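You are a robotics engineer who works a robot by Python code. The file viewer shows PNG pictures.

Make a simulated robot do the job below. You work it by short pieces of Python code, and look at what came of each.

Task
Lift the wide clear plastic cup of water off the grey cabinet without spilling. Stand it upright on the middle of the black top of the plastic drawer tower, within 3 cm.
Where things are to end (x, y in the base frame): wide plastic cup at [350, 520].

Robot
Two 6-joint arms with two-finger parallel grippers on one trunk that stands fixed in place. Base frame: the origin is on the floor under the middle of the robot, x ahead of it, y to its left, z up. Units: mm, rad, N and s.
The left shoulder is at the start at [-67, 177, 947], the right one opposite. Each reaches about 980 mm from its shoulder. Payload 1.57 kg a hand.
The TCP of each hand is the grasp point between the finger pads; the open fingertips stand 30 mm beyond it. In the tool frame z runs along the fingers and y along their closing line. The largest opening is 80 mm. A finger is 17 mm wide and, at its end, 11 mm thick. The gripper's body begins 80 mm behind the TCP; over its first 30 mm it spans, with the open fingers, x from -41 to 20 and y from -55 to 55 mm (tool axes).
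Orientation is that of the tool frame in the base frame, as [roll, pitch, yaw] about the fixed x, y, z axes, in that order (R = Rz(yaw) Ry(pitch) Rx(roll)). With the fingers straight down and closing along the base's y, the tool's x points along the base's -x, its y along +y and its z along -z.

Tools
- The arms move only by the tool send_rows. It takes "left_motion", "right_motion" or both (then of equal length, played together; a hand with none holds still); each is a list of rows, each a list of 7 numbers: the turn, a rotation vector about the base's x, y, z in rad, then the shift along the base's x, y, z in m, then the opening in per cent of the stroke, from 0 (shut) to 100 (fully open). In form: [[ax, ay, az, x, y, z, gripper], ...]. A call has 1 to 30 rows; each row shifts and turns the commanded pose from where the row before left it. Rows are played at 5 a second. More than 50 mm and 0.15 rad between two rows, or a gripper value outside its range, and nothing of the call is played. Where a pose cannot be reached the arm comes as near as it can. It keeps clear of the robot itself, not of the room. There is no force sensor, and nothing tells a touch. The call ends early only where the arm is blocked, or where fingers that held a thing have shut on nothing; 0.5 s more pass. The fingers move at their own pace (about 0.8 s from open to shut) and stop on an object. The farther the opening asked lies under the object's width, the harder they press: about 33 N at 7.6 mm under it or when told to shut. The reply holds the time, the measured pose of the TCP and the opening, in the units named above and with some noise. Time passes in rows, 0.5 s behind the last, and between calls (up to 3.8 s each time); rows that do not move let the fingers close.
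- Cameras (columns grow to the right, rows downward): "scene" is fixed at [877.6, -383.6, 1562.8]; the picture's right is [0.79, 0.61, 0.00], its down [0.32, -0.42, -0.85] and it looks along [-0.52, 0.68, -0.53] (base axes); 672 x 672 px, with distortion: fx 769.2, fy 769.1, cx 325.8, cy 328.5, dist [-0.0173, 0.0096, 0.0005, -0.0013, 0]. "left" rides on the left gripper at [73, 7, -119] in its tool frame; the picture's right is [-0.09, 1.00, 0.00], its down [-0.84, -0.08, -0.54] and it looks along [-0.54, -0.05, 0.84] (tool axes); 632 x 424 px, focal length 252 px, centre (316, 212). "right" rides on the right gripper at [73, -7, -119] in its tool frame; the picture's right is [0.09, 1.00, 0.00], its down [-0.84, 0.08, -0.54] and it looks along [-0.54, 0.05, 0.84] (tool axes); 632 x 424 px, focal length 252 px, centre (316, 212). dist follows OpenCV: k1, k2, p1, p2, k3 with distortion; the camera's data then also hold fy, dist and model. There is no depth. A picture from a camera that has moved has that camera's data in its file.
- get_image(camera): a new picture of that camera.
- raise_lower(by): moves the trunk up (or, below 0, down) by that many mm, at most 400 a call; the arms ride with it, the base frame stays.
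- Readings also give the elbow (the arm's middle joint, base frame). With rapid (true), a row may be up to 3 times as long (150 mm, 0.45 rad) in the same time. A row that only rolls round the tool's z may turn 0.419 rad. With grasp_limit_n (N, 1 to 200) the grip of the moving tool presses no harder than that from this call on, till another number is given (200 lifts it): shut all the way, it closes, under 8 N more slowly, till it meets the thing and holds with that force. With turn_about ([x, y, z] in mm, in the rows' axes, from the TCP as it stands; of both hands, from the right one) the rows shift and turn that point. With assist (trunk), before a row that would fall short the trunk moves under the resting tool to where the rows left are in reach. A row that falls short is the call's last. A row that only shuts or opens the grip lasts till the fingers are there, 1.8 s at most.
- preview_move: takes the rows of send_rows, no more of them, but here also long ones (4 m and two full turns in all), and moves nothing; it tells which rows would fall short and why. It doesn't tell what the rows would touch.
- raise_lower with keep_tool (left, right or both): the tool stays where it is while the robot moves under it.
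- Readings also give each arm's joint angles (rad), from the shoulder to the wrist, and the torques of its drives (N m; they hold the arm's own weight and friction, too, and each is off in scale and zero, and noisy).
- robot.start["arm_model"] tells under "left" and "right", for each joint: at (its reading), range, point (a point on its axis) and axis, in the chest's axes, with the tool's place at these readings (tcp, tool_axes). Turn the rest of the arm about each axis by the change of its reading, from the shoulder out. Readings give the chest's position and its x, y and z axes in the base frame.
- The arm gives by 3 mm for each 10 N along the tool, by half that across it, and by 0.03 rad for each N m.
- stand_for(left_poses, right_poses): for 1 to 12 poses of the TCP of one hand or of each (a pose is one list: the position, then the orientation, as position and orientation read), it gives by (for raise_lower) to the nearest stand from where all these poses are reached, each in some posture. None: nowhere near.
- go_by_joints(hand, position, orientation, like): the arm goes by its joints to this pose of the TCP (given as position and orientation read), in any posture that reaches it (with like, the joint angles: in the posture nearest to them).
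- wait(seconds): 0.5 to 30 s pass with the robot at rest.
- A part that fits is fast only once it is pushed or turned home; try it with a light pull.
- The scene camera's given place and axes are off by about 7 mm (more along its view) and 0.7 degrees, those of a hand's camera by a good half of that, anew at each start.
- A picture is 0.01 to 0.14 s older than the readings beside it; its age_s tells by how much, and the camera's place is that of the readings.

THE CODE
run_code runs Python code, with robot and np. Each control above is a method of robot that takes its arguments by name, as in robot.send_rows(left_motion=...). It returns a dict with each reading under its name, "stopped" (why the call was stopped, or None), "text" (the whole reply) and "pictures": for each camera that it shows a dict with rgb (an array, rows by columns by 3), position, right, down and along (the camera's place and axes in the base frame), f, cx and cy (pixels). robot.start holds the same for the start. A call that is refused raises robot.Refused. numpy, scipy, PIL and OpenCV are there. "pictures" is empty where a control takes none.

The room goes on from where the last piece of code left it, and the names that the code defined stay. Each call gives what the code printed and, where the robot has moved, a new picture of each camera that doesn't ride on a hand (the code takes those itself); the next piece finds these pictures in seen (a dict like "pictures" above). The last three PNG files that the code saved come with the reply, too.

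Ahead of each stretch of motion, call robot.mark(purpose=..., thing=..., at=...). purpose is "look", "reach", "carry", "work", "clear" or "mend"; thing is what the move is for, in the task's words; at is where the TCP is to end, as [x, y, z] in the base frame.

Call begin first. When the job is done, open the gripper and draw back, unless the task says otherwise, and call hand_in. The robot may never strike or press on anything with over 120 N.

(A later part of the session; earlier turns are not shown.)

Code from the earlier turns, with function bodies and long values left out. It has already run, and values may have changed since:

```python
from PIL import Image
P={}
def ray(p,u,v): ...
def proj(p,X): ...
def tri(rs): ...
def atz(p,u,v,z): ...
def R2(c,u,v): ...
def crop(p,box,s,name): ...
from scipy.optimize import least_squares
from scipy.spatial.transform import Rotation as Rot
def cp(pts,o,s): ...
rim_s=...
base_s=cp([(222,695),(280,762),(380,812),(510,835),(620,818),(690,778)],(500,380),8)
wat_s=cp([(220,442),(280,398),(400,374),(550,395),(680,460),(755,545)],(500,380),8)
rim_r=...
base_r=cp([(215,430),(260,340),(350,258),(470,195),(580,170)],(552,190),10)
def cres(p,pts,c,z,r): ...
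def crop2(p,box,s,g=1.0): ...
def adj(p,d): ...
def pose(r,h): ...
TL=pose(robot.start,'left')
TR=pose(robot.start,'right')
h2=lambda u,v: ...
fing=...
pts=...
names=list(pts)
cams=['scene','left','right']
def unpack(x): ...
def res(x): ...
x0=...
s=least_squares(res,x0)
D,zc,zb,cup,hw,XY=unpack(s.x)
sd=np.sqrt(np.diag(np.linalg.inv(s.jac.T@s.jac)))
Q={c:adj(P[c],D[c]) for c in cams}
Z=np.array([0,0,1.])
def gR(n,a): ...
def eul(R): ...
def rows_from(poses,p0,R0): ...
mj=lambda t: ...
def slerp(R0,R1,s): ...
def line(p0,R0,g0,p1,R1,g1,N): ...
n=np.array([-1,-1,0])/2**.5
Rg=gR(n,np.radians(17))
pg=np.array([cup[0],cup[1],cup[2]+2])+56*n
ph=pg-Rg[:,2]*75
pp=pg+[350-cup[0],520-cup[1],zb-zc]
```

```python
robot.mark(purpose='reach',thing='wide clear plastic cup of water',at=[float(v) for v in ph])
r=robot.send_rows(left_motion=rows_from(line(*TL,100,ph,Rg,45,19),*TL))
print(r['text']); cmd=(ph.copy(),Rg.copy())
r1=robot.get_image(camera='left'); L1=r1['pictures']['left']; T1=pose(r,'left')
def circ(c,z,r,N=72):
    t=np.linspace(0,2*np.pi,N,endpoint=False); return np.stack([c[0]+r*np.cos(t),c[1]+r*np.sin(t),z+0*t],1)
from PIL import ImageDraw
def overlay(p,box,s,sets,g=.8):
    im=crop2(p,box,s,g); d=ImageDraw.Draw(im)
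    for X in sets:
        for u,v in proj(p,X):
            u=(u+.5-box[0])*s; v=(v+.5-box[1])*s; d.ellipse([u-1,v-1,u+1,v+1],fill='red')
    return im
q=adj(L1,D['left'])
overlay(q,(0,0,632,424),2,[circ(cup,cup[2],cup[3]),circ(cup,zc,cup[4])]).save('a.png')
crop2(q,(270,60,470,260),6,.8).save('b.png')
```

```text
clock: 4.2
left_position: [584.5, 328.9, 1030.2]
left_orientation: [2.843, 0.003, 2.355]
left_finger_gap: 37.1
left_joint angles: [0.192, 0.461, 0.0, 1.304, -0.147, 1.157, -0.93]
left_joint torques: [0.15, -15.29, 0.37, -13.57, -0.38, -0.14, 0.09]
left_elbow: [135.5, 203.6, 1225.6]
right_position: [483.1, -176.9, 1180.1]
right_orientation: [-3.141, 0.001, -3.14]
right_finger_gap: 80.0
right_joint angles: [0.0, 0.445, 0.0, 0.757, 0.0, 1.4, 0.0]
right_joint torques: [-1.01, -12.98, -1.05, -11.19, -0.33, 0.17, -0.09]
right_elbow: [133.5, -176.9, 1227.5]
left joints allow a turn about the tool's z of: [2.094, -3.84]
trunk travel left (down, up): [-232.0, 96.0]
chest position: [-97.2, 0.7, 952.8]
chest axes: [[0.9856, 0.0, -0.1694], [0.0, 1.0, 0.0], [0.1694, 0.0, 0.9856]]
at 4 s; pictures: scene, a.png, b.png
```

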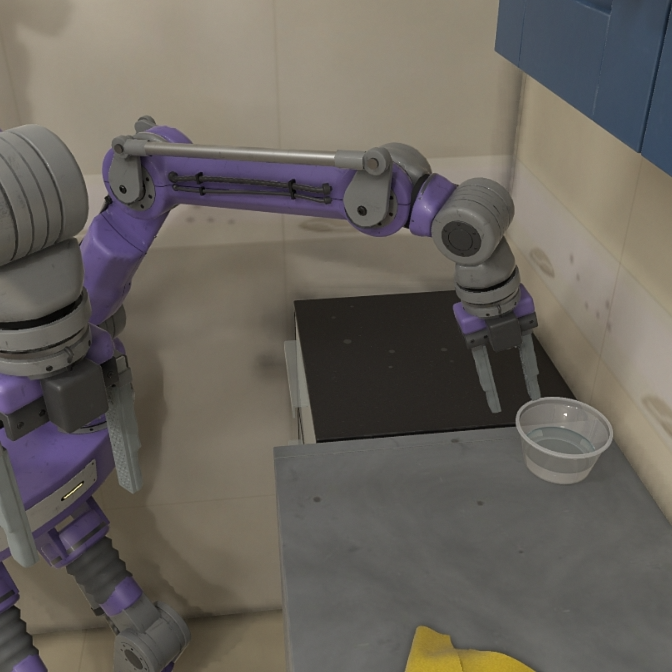

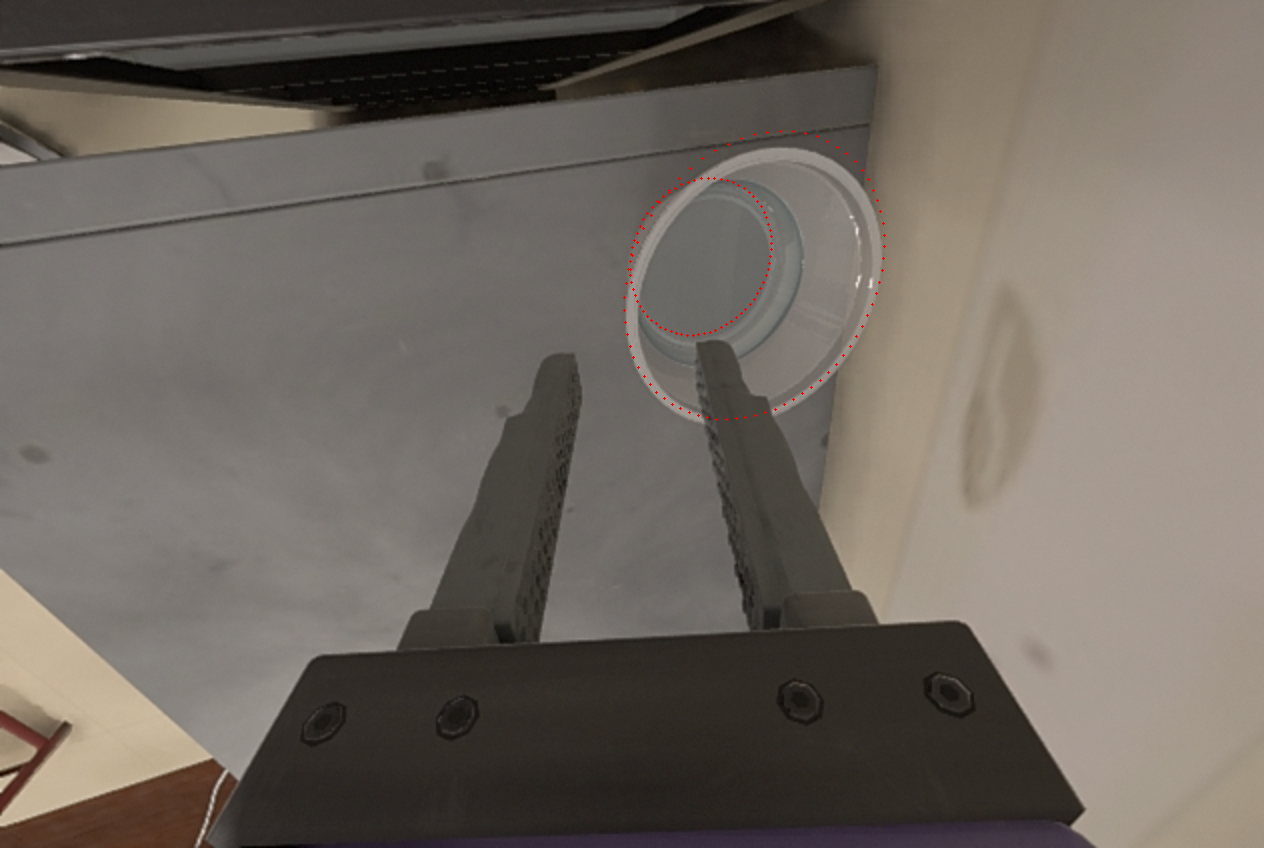

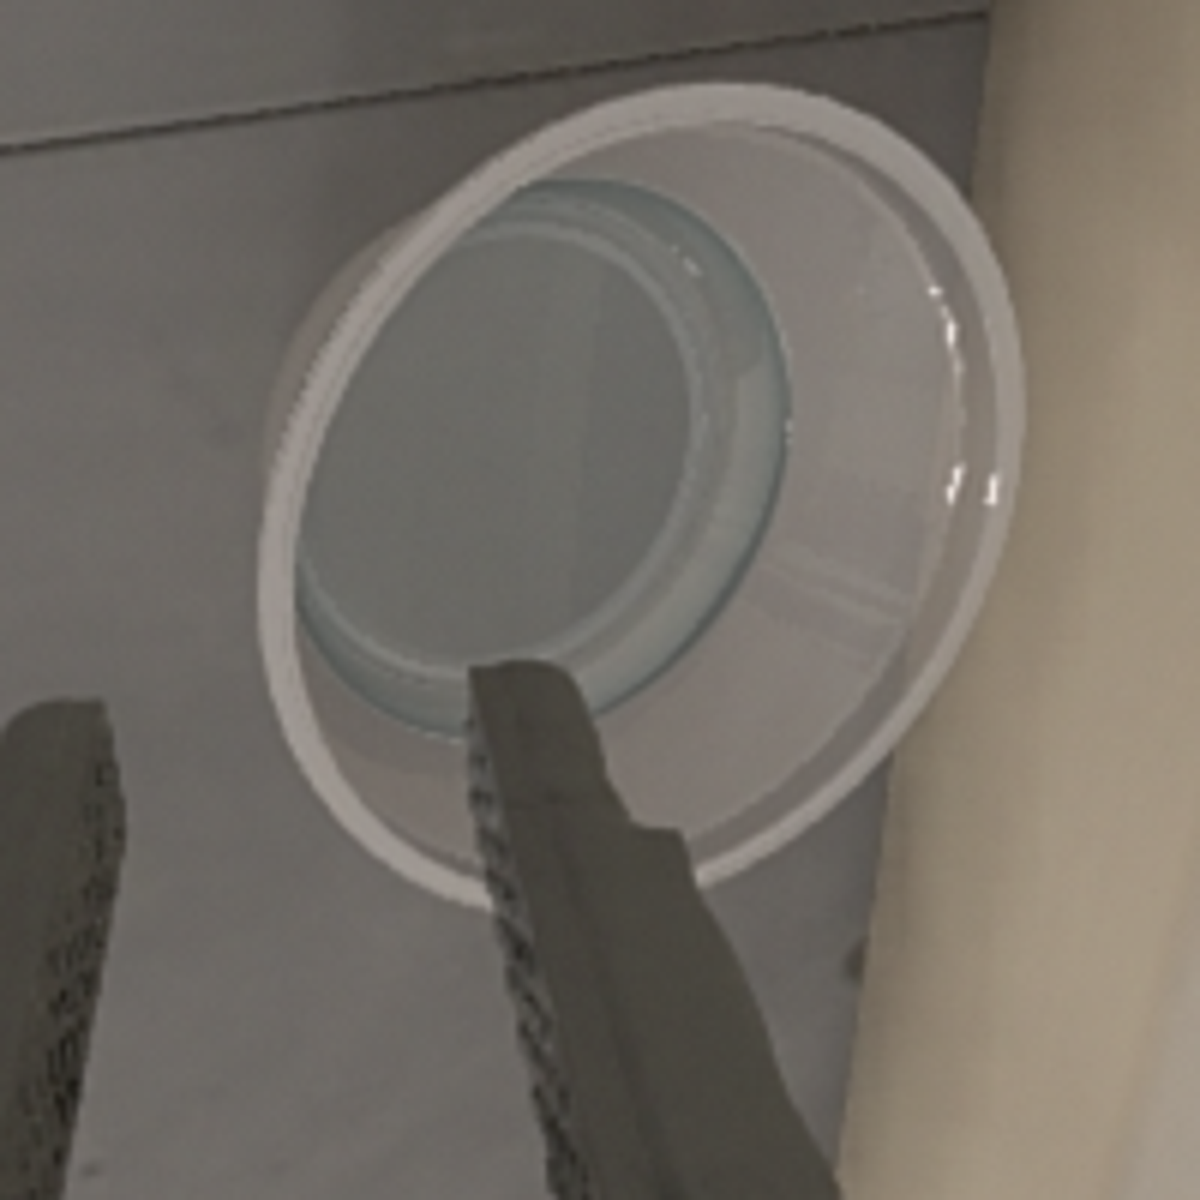

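```python
S1=seen['scene']
rim_l=cp([(257,590),(275,465),(335,335),(430,215),(560,118),(720,81),(860,112),(970,200),(1026,400),(1005,560),(940,700),(850,800),(730,880),(470,908),(370,860),(290,750)],(270,60),6)
rimin_l=cp([(296,590),(320,450),(400,305),(520,188),(620,138),(730,121),(860,158),(960,260),(998,420),(975,570),(900,710),(780,820),(450,868),(360,800),(310,700)],(270,60),6)
wat_l=cp([(560,178),(670,203),(750,280),(792,400),(770,530),(700,640),(610,710),(440,737),(350,685),(305,615)],(270,60),6)
P['l1']=L1
for k,uv in dict(s1=(34,454),s2=(503,411),s3=(434,171),s4=(571,510)).items(): pts[k][1].append(('l1',h2(*uv)))
def res(x):
    D,zc,zb,cup,hw,XY=unpack(x); Q={c:adj(P[c],D[c]) for c in cams}; Q['l1']=adj(L1,D['left']); r=[]
    for c in cams:
        k=1 if c=='scene' else .55
        r+=list(D[c][:3]/(0.010*k))+list(D[c][3:]/(6*k))
    for c,T,a,b,uv in fing: r+=list((proj(Q[c],T[0]+T[1]@[a*hw,b*40,30])[0]-uv)/1.0)
    r.append((hw-8.5)/.7)
    for n,xy in zip(names,XY):
        for c,uv in pts[n][1]: r+=list((proj(Q[c],[*xy,zc if pts[n][0]=='c' else zb])[0]-uv)/.6)
    for cam,rim,base,s in [('scene',rim_s,base_s,.7),('right',rim_r,base_r,1.5),('l1',rim_l,[],.6)]:
        r+=list(np.array(cres(Q[cam],rim,cup[:2],cup[2],cup[3])+cres(Q[cam],base,cup[:2],zc,cup[4]))/s/1.5)
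    return np.array(r)
s=least_squares(res,s.x); D,zc,zb,cup,hw,XY=unpack(s.x)
sd=np.sqrt(np.diag(np.linalg.inv(s.jac.T@s.jac)))
print(D,zc,zb,cup,hw,sd[18:25],np.abs(s.fun).max(),s.cost)
Q={c:adj(P[c],D[c]) for c in cams}; Q['l1']=adj(L1,D['left'])
print('water',least_squares(lambda x:cres(Q['scene'],wat_s,cup[:2],x[0],x[1])+cres(Q['l1'],wat_l,cup[:2],x[0],x[1]),[920,45]).x)
print('inner',least_squares(lambda x:cres(Q['l1'],rimin_l,x[:2],cup[2],x[2]),[640,384,55]).x)
print('outer',least_squares(lambda x:cres(Q['l1'],rim_l,x[:2],cup[2],x[2]),[640,384,55]).x)
tips=np.array([T1[0]+T1[1]@[a*8.3,b*18.5,30] for a in(1,-1) for b in (1,-1)])
overlay(adj(S1,D['scene']),(460,350,630,500),7,[circ(cup,cup[2],cup[3]),circ(cup,zc,cup[4]),tips]).save('a.png')
overlay(Q['l1'],(270,60,470,260),5,[circ(cup,cup[2],cup[3]),circ(cup,zc,cup[4]),tips]).save('b.png')
```

```text
{'scene': array([-0.002, -0.02 , -0.001,  1.234, -2.697,  3.374]), 'left': array([-0.001, -0.005,  0.001, -1.112, -2.797,  1.914]), 'right': array([ 0.006, -0.002, -0.001, -1.708, -2.029,  3.799])} 897.2169630614945 876.9413885669856 [641.917 379.86  958.563  59.382  38.312] 8.256327960816451 [0.907 1.333 0.656 0.529 0.951 0.218 0.588] 2.068423061319514 31.20668428967816
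water [921.369  44.292]
inner [641.721 380.167  54.194]
outer [642.135 379.812  59.258]
at 4 s; pictures: a.png, b.png
```

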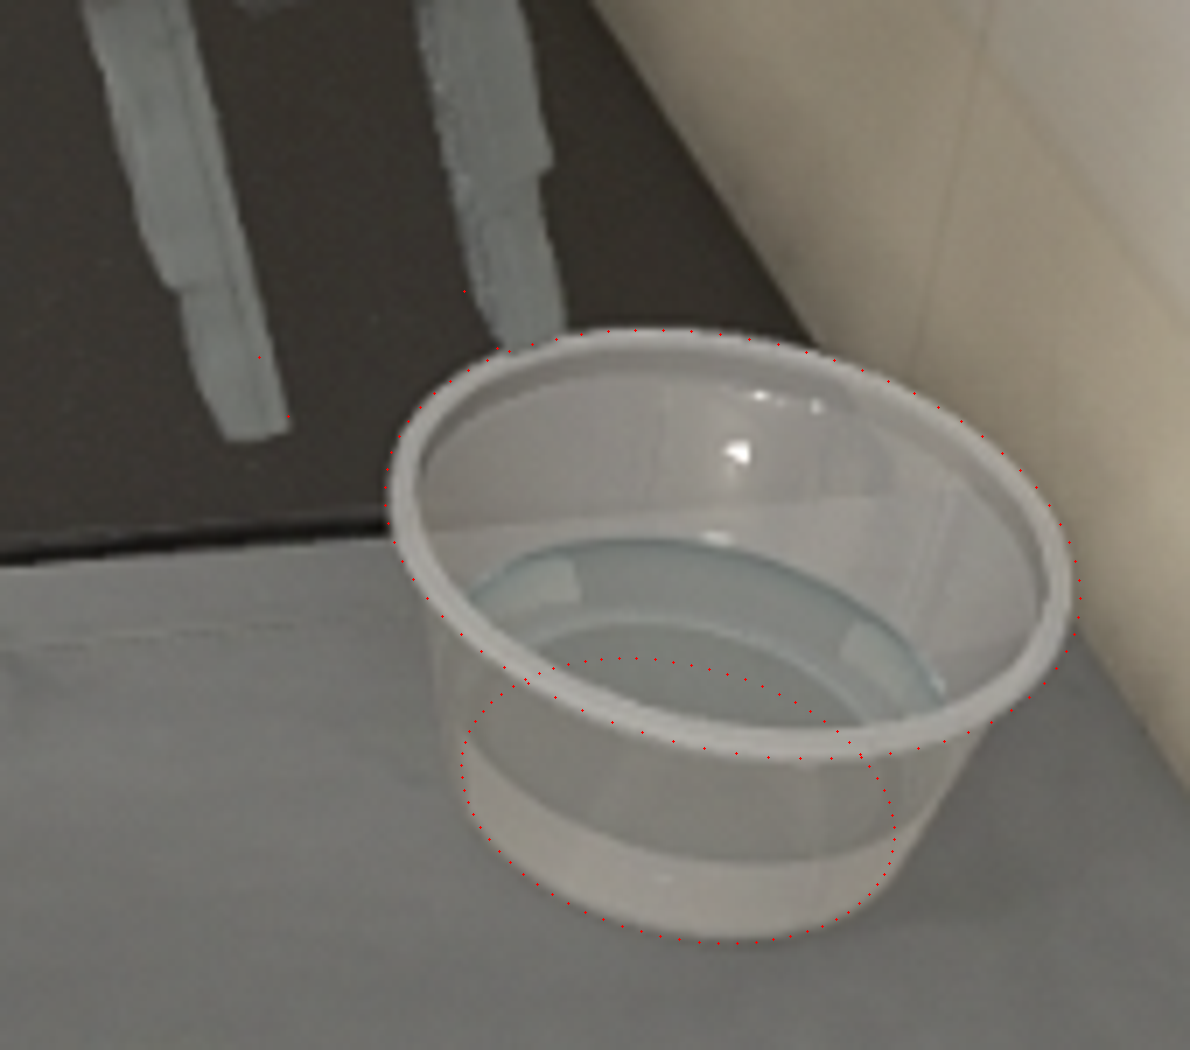

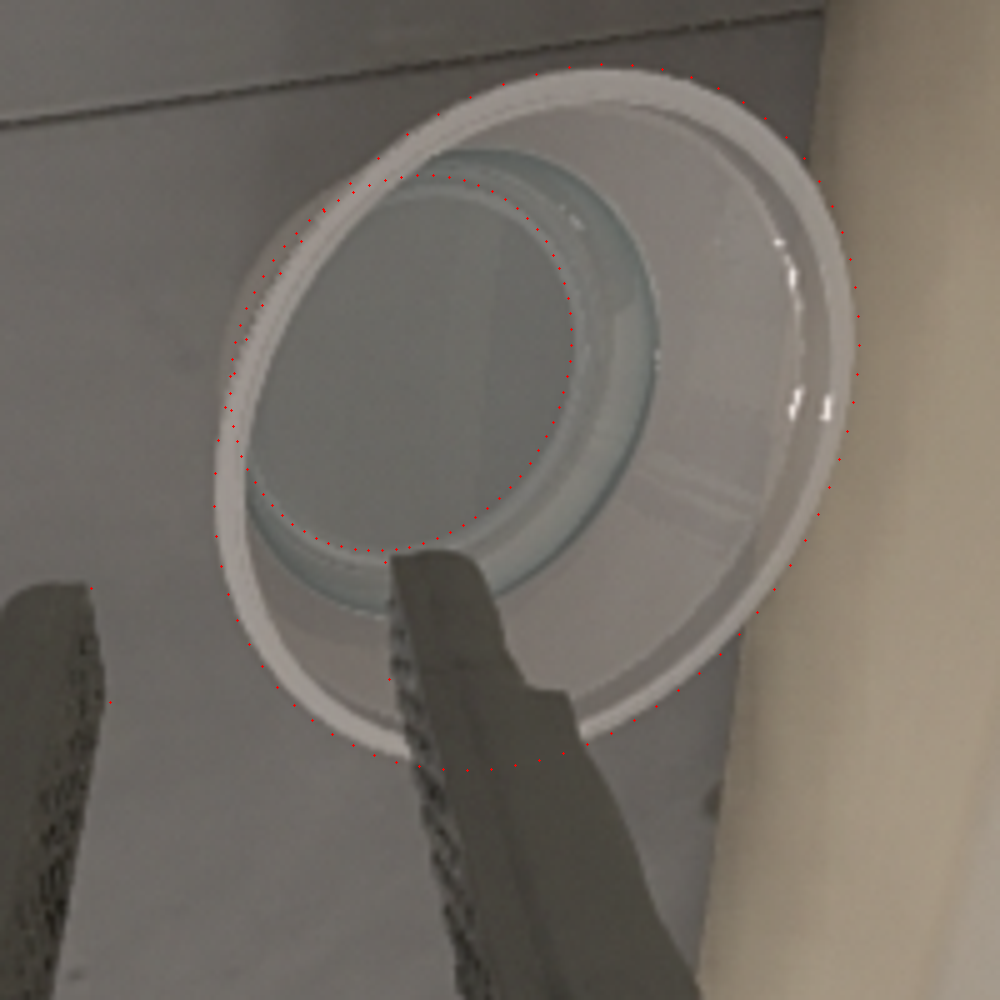

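```python
pg=np.array([cup[0],cup[1],cup[2]+0.5])+55.7*n
robot.mark(purpose='reach',thing='wide clear plastic cup of water',at=[float(v) for v in pg])
r=robot.send_rows(left_motion=rows_from(line(*cmd,45,pg,Rg,30,8)+[(pg,Rg,30),(pg,Rg,0)],*cmd),grasp_limit_n=20)
print(r['text']); cmd=(pg.copy(),Rg.copy()); T2=pose(r,'left')
L2=adj(robot.get_image(camera='left')['pictures']['left'],D['left'])
S2=adj(robot.get_image(camera='scene')['pictures']['scene'],D['scene'])
sets=[circ(cup,cup[2],cup[3]),circ(cup,zc,cup[4])]
overlay(S2,(460,350,630,500),7,sets).save('a.png')
overlay(L2,(260,70,560,340),4,sets).save('b.png')
```

```text
clock: 7.2
left_position: [603.5, 341.0, 957.3]
left_orientation: [2.843, 0.003, 2.355]
left_finger_gap: 2.3
left_joint angles: [0.202, 0.532, 0.0, 1.482, -0.141, 1.157, -0.942]
left_joint torques: [0.47, -16.12, 0.3, -14.21, -0.29, -0.15, 0.0]
left_elbow: [151.9, 208.8, 1212.6]
right_position: [483.4, -176.8, 1180.0]
right_orientation: [-3.141, 0.001, -3.14]
right_finger_gap: 80.0
right_joint angles: [0.0, 0.445, 0.0, 0.757, 0.0, 1.4, 0.0]
right_joint torques: [-1.04, -13.14, -1.11, -11.23, -0.35, 0.2, -0.09]
right_elbow: [133.5, -176.9, 1227.5]
left joints allow a turn about the tool's z of: [1.92, -3.84]
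trunk travel left (down, up): [-232.0, 96.0]
chest position: [-97.0, 0.8, 952.9]
chest axes: [[0.9855, 0.0, -0.1696], [0.0, 1.0, -0.0001], [0.1696, 0.0001, 0.9855]]
at 7 s; pictures: scene, a.png, b.png
```

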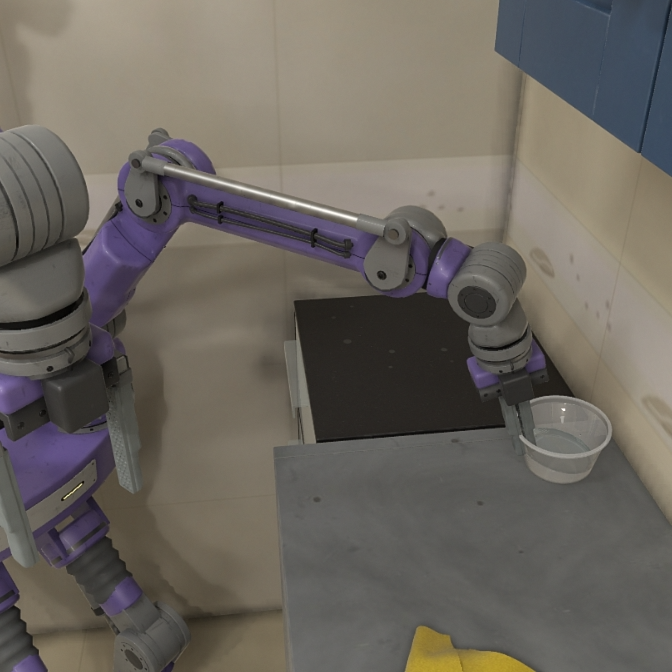

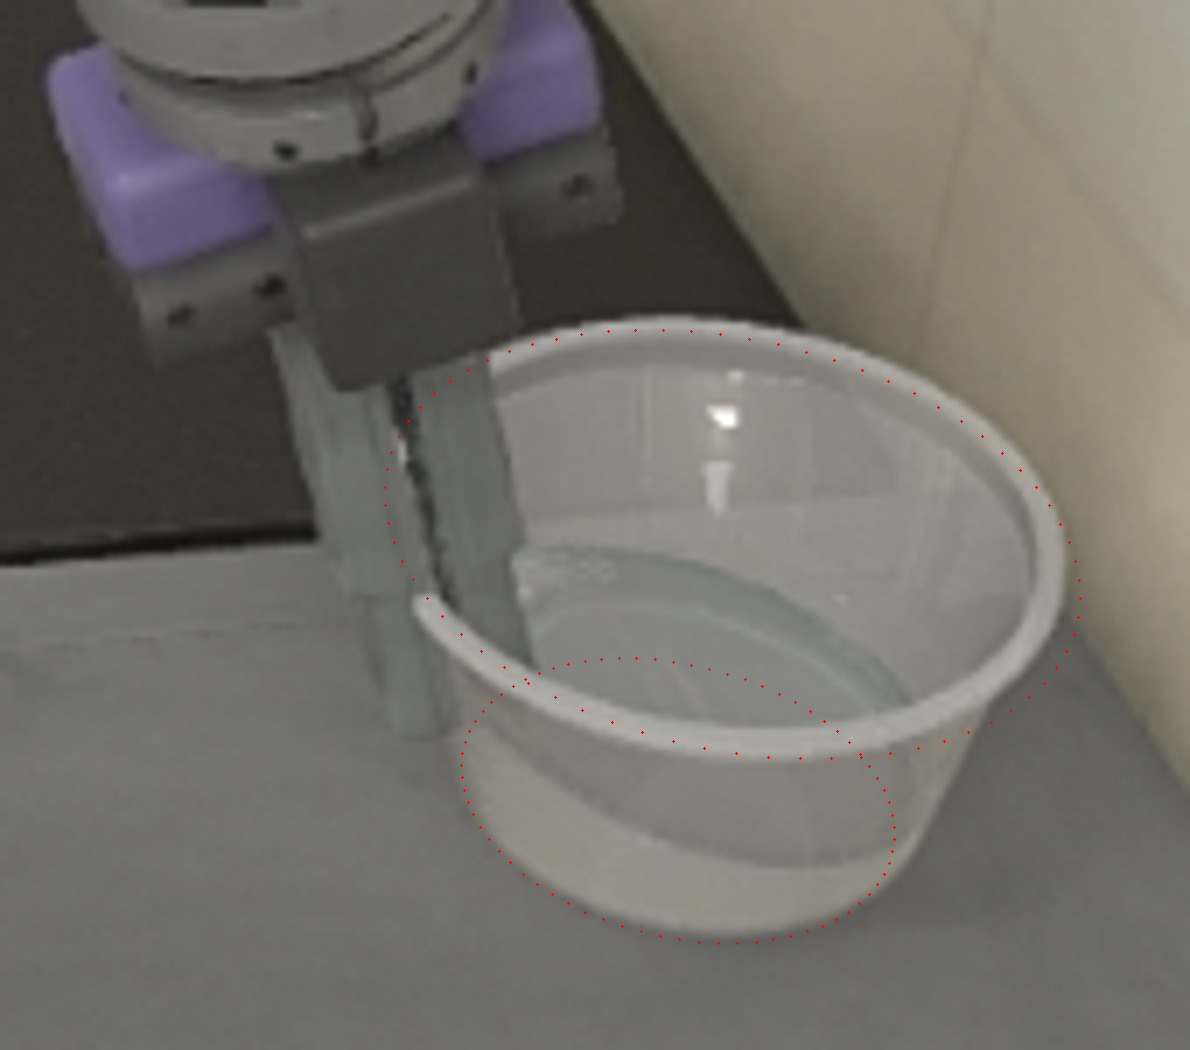

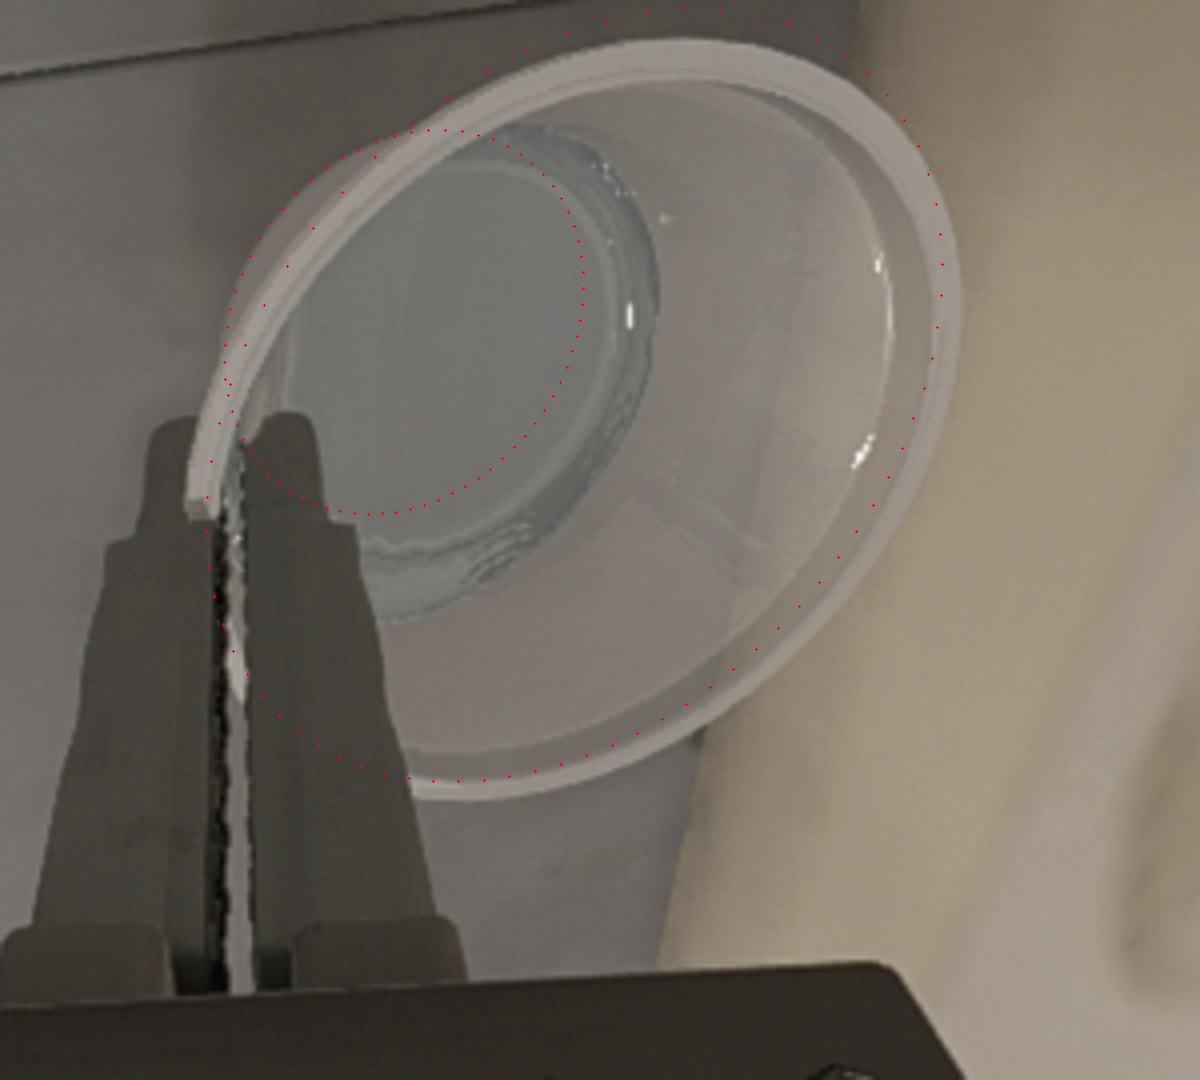

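```python
def fitrim(obs,c0):
    def f(x):
        a=np.array([x[3],x[4],1.]); a/=np.linalg.norm(a); r=[]
        for p,pp in obs:
            for u,v in pp:
                o,d=ray(p,u,v); X=o+d*((x[:3]-o)@a)/(d@a); r.append(np.linalg.norm(X-x[:3])-59.3)
        return r
    s=least_squares(f,[*c0,0,0]); a=np.array([s.x[3],s.x[4],1.]); a/=np.linalg.norm(a)
    print('centre',s.x[:3],'axis',a,'tilt',np.degrees(np.arccos(a[2])),'res',np.abs(s.fun).max()); return s.x[:3],a
fitrim([(Q['scene'],rim_s),(Q['l1'],rim_l)],cup[:3])
o_s=cp([(500,350),(580,323),(680,314),(800,330),(920,378),(1020,458),(1066,560),(1040,650),(960,720),(860,752),(760,760),(620,735),(500,683),(430,625)],(460,350),7)
o_l=cp([(192,450),(225,345),(300,235),(420,122),(550,58),(680,37),(800,60),(900,130),(962,290),(940,440),(870,590),(760,700),(620,775),(470,801)],(260,70),4)
c2,a2=fitrim([(S2,o_s),(L2,o_l)],cup[:3])
ax=np.cross(a2,Z); ang=np.arcsin(np.linalg.norm(ax))
assert ang<0.12
Rc=Rot.from_rotvec(ax/np.linalg.norm(ax)*ang*0.8).as_matrix()@Rg
pl=pg+[-3,-3,45]
robot.mark(purpose='carry',thing='wide clear plastic cup of water',at=[float(v) for v in pl])
r=robot.send_rows(left_motion=rows_from(line(*cmd,0,pl,Rc,0,7),*cmd))
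print(r['text']); cmd=(pl.copy(),Rc.copy()); T3=pose(r,'left')
L3=adj(robot.get_image(camera='left')['pictures']['left'],D['left'])
S3=adj(robot.get_image(camera='scene')['pictures']['scene'],D['scene'])
overlay(S3,(470,330,640,480),7,[]).save('a.png')
overlay(L3,(260,70,560,340),4,[]).save('b.png')
```

```text
centre [641.819 379.561 958.804] axis [ 0.001 -0.01   1.   ] tilt 0.6041953353949953 res 1.1212816257979838
centre [640.766 375.229 962.793] axis [-0.059 -0.061  0.996] tilt 4.867238025687394 res 1.6516870906722332
clock: 9.0
left_position: [599.6, 335.4, 1003.4]
left_orientation: [2.907, -0.001, 2.353]
left_finger_gap: 2.3
left_joint angles: [0.211, 0.565, 0.0, 1.302, -0.098, 1.21, -0.967]
left_joint torques: [0.51, -16.57, 0.13, -13.48, -0.29, -0.24, 0.02]
left_elbow: [158.1, 213.9, 1202.8]
right_position: [483.4, -176.8, 1180.0]
right_orientation: [-3.141, 0.001, -3.14]
right_finger_gap: 80.0
right_joint angles: [0.0, 0.445, 0.0, 0.757, 0.0, 1.4, 0.0]
right_joint torques: [-1.06, -13.11, -1.07, -10.95, -0.32, 0.2, -0.1]
right_elbow: [133.5, -176.9, 1227.5]
left joints allow a turn about the tool's z of: [1.92, -3.84]
trunk travel left (down, up): [-232.0, 96.0]
chest position: [-97.0, 0.7, 952.9]
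chest axes: [[0.9855, 0.0, -0.1696], [0.0, 1.0, -0.0001], [0.1696, 0.0, 0.9855]]
at 9 s; pictures: scene, a.png, b.png
```

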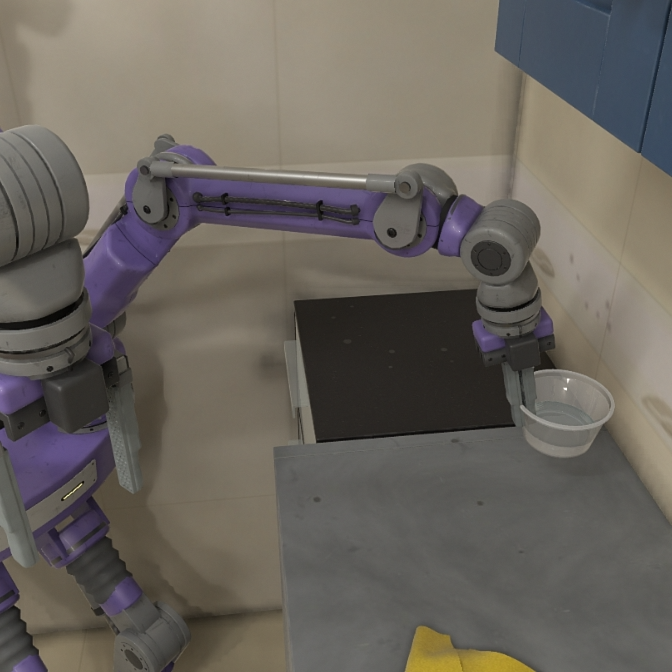

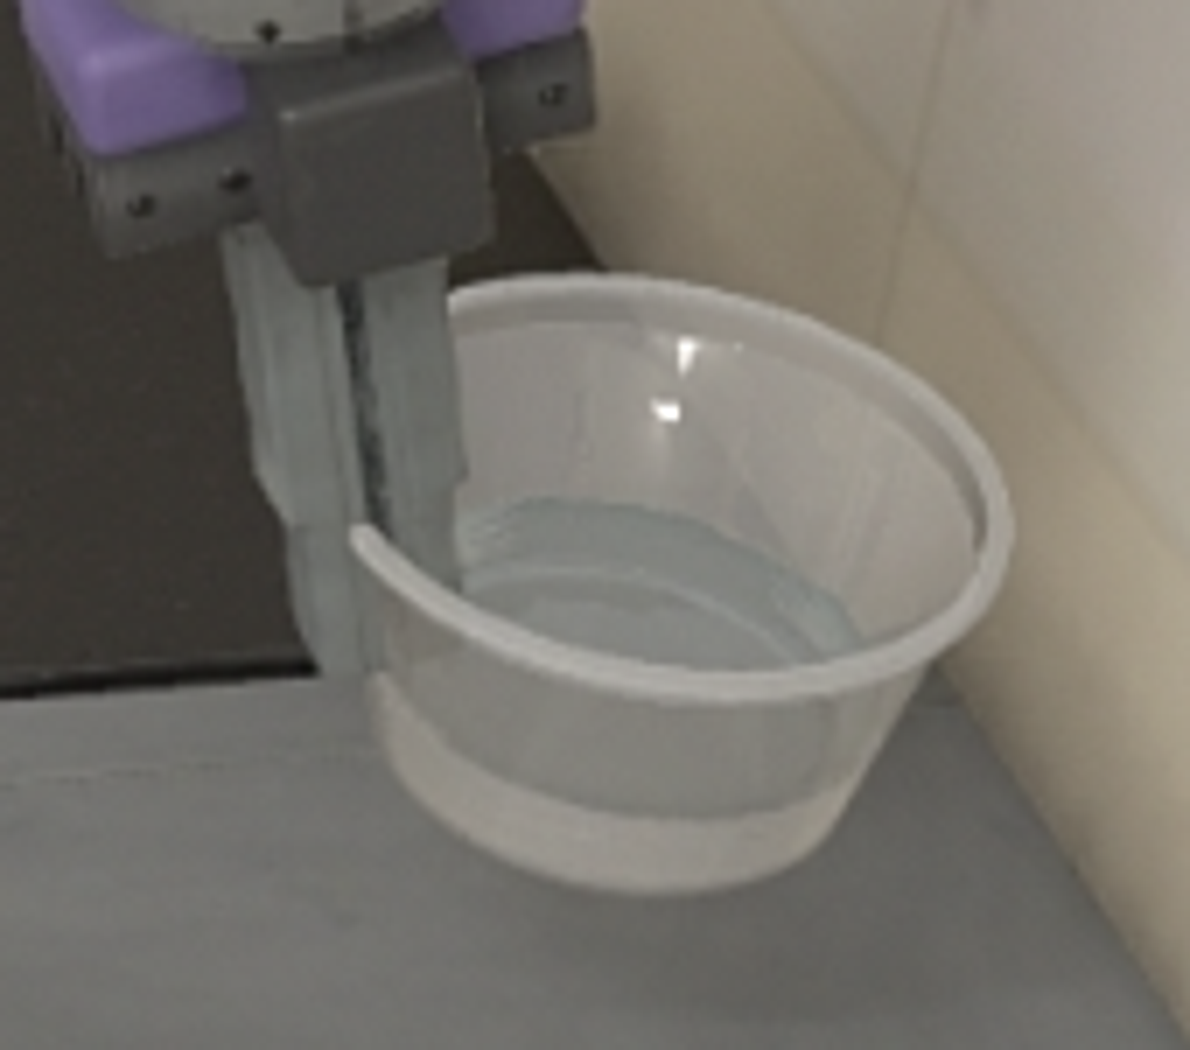

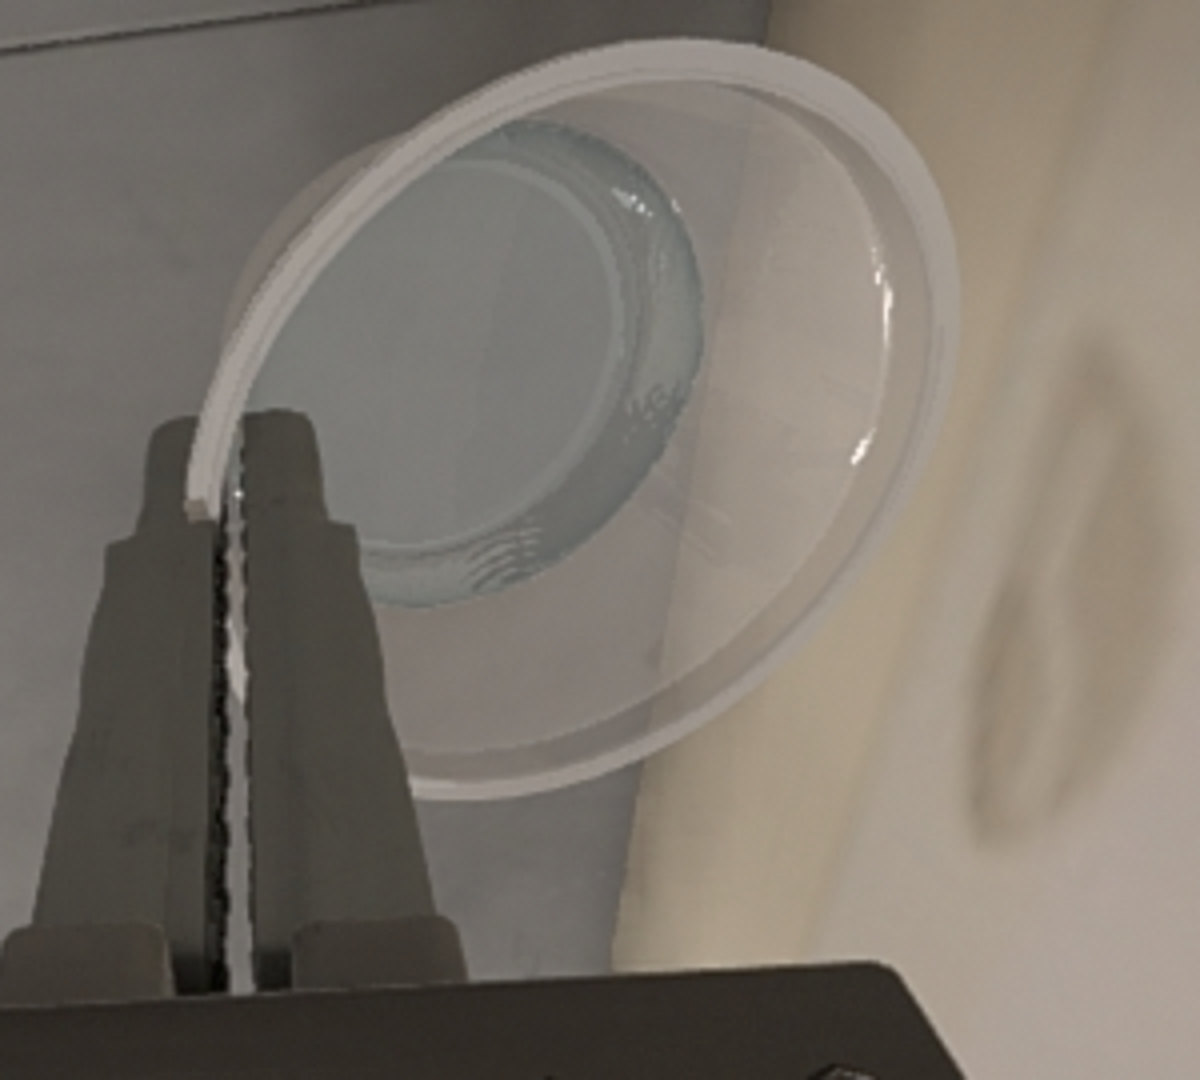

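```python
o_s3=cp([(460,288),(520,276),(600,270),(720,285),(840,328),(950,410),(1015,520),(990,605),(910,668),(820,695),(720,702),(580,680),(460,630),(380,575)],(470,330),7)
c3,a3=fitrim([(S3,o_s3),(L3,o_l)],cup[:3]+[0,0,45])
off=c3-T3[0]; print(off)
H=cup[2]-zc
pp=np.array([351,521,zb+H])-off
pa=pp+[0,0,22]
N=17; ts=np.arange(1,N+1)/N
poses=[]
for t in ts:
    p=pl+(pa-pl)*mj(t); p[2]=pl[2]+(pa[2]-pl[2])*mj(np.clip((t-.35)/.65,0,1)); poses.append((p,Rc,0))
robot.mark(purpose='carry',thing='wide clear plastic cup of water',at=[float(v) for v in pa])
r=robot.send_rows(left_motion=rows_from(poses,*cmd))
print(r['text']); cmd=(pa.copy(),Rc.copy()); T4=pose(r,'left')
L4r=robot.get_image(camera='left')['pictures']['left']; L4=adj(L4r,D['left'])
S4=adj(robot.get_image(camera='scene')['pictures']['scene'],D['scene'])
B=np.array([[*xy,zb] for k,xy in zip(names,XY) if k[0]=='b'])
overlay(S4,(320,240,490,390),7,[circ(T4[0]+off,(T4[0]+off)[2],59.3)]).save('a.png')
overlay(L4,(0,0,632,424),2,[B],.6).save('b.png'); print(proj(L4,B)*2)
```

```text
centre [ 636.714  372.068 1004.58 ] axis [-0.007 -0.021  1.   ] tilt 1.2941965220849887 res 1.5122570750522897
[37.114 36.668  1.18 ]
clock: 12.7
left_position: [314.0, 482.5, 958.5]
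left_orientation: [2.909, 0.0, 2.355]
left_finger_gap: 2.3
left_joint angles: [0.731, -0.016, 0.0, 1.768, 0.103, 1.211, -1.524]
left_joint torques: [0.7, -7.8, 0.44, -13.65, -0.25, -0.2, 0.09]
left_elbow: [-12.1, 175.6, 1285.7]
right_position: [483.2, -176.8, 1180.1]
right_orientation: [-3.141, 0.001, -3.14]
right_finger_gap: 80.0
right_joint angles: [0.0, 0.445, 0.0, 0.757, 0.0, 1.4, 0.0]
right_joint torques: [-1.13, -13.24, -1.07, -10.99, -0.36, 0.2, -0.1]
right_elbow: [133.5, -176.9, 1227.5]
left joints allow a turn about the tool's z of: [1.396, -4.538]
trunk travel left (down, up): [-232.0, 96.0]
chest position: [-97.2, 0.7, 952.8]
chest axes: [[0.9855, 0.0, -0.1694], [0.0, 1.0, 0.0], [0.1694, 0.0, 0.9855]]
[[ 396.039  228.397]
 [ 600.158  303.052]
 [ 794.285  281.581]
 [1000.207  237.755]
 [ 233.114  -84.255]
 [ 327.718 -299.693]
 [ 590.192  399.751]]
at 13 s; pictures: scene, a.png, b.png
```

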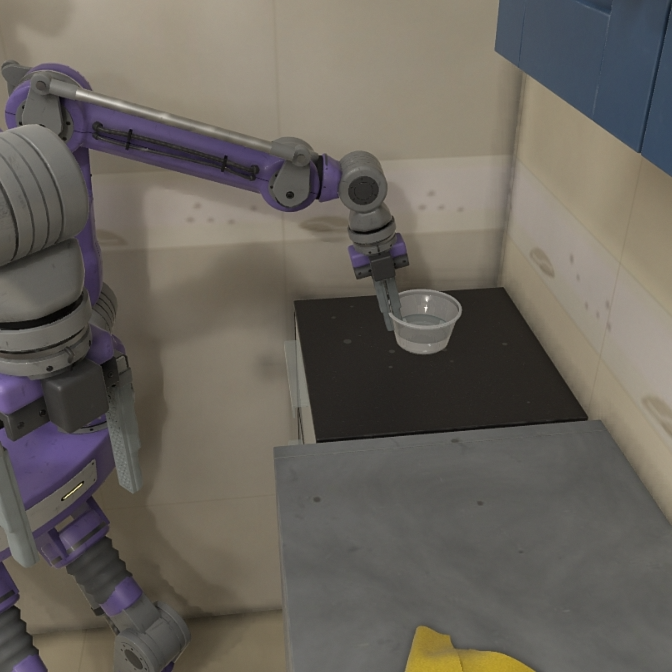

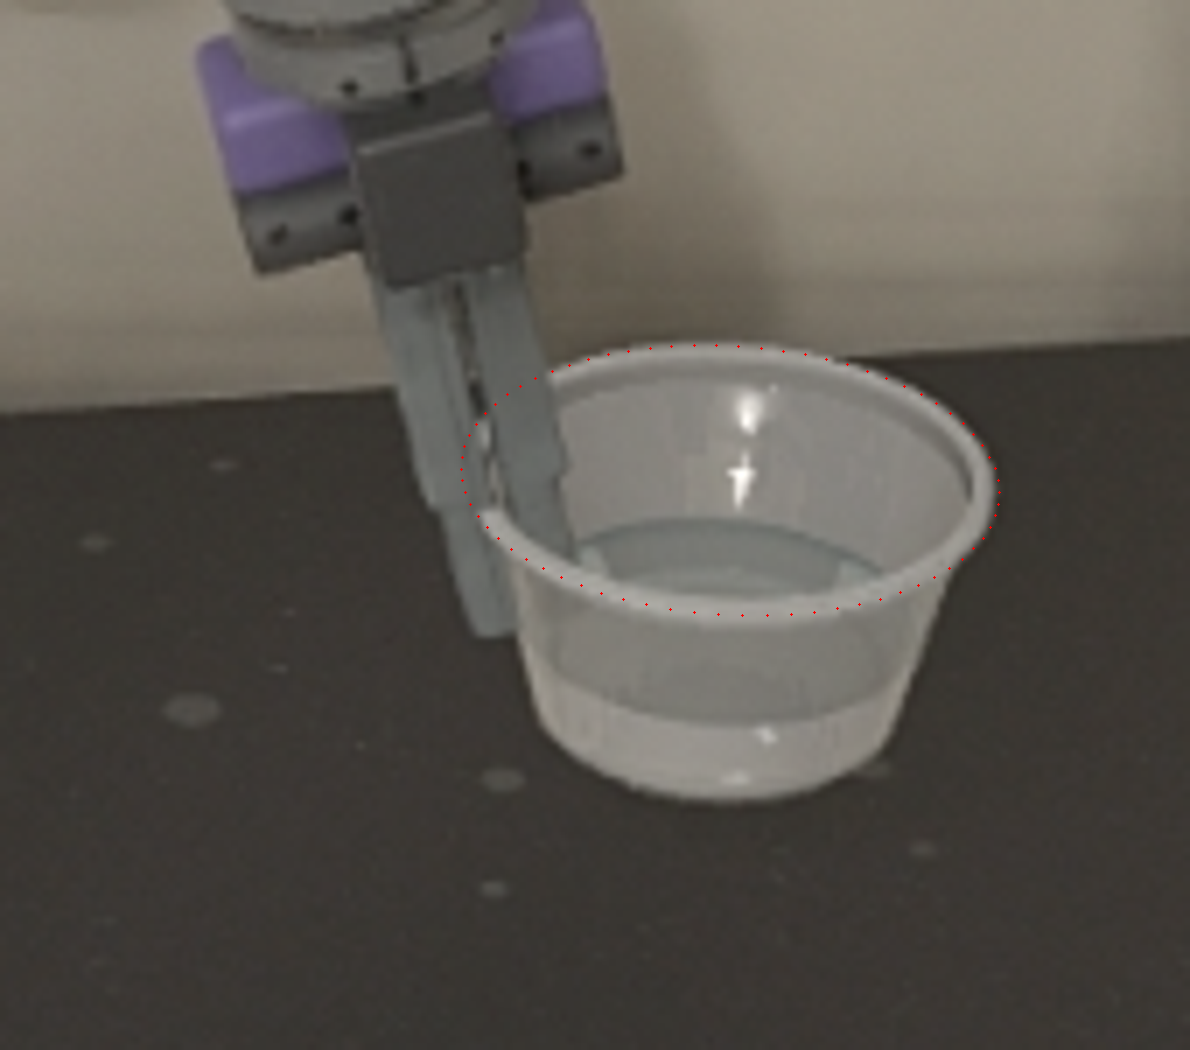

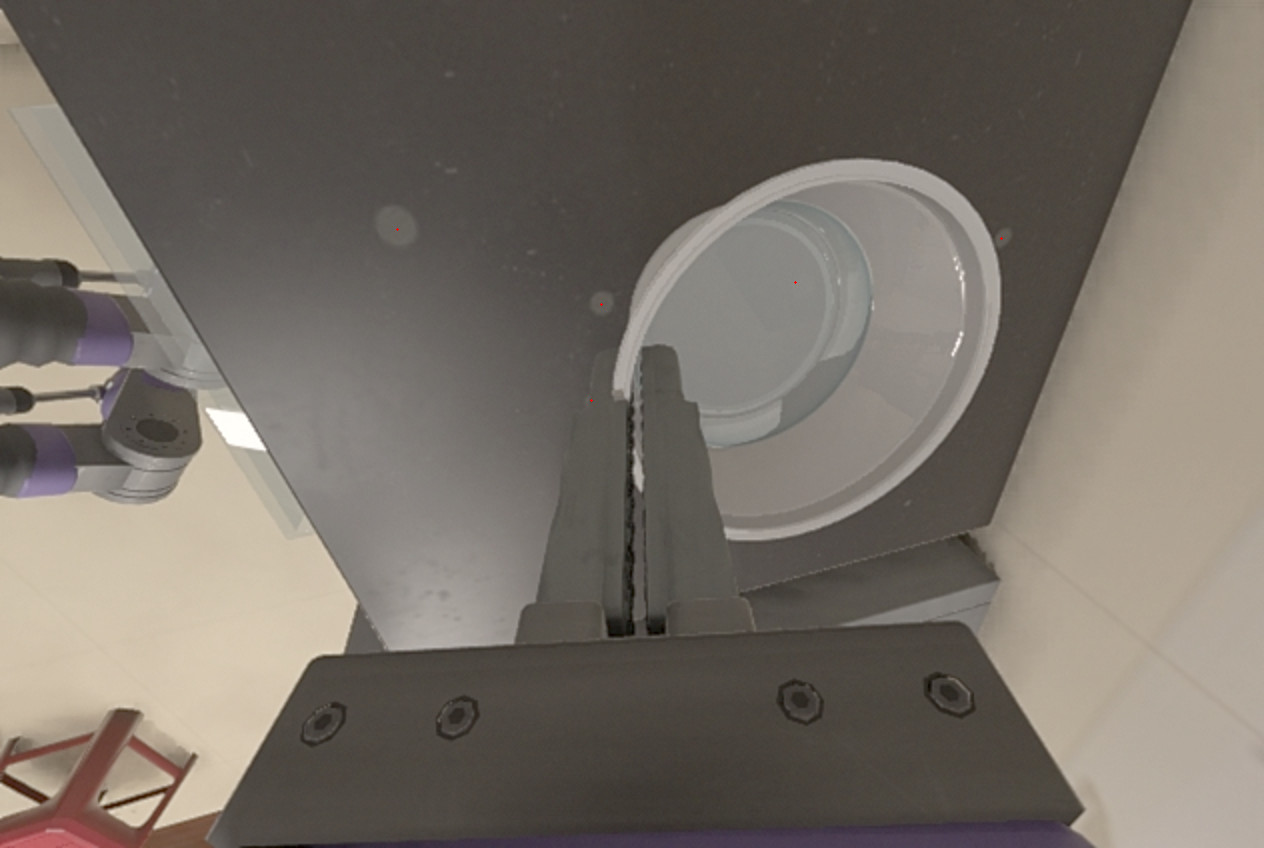

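```python
Rp=Rot.from_rotvec(np.cross([-.007,-.011,1],Z)).as_matrix()@Rc
pd=pp+[0,0,-0.3]
robot.mark(purpose='carry',thing='wide clear plastic cup of water',at=[float(v) for v in pd])
r=robot.send_rows(left_motion=rows_from(line(*cmd,0,pd,Rp,0,6),*cmd))
print(pd,r['text']); cmd=(pd.copy(),Rp.copy()); T5=pose(r,'left')
L5=adj(robot.get_image(camera='left')['pictures']['left'],D['left'])
S5=adj(robot.get_image(camera='scene')['pictures']['scene'],D['scene'])
c5=T5[0]+off
sets=[circ(c5,zb+H,59.3),circ(c5,zb,cup[4]),B]
overlay(S5,(320,240,490,390),7,sets).save('a.png')
overlay(L5,(260,70,560,340),4,sets).save('b.png')
```

```text
[313.886 484.332 936.807] clock: 14.2
left_position: [314.9, 483.0, 940.3]
left_orientation: [2.918, 0.004, 2.353]
left_finger_gap: 2.3
left_joint angles: [0.728, 0.012, 0.0, 1.829, 0.106, 1.222, -1.52]
left_joint torques: [0.6, -8.56, 0.18, -10.63, -0.21, 0.06, 0.13]
left_elbow: [-8.0, 177.8, 1284.2]
right_position: [483.1, -177.1, 1180.0]
right_orientation: [-3.141, 0.001, -3.14]
right_finger_gap: 80.0
right_joint angles: [0.0, 0.443, 0.0, 0.759, 0.0, 1.4, 0.0]
right_joint torques: [-1.07, -13.13, -0.98, -11.18, -0.33, 0.23, -0.07]
right_elbow: [133.5, -176.9, 1227.5]
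left joints allow a turn about the tool's z of: [1.396, -4.538]
trunk travel left (down, up): [-232.0, 96.0]
chest position: [-97.2, 0.5, 952.9]
chest axes: [[0.9856, 0.0, -0.1693], [0.0, 1.0, 0.0002], [0.1693, -0.0002, 0.9856]]
at 14 s; pictures: scene, a.png, b.png
```

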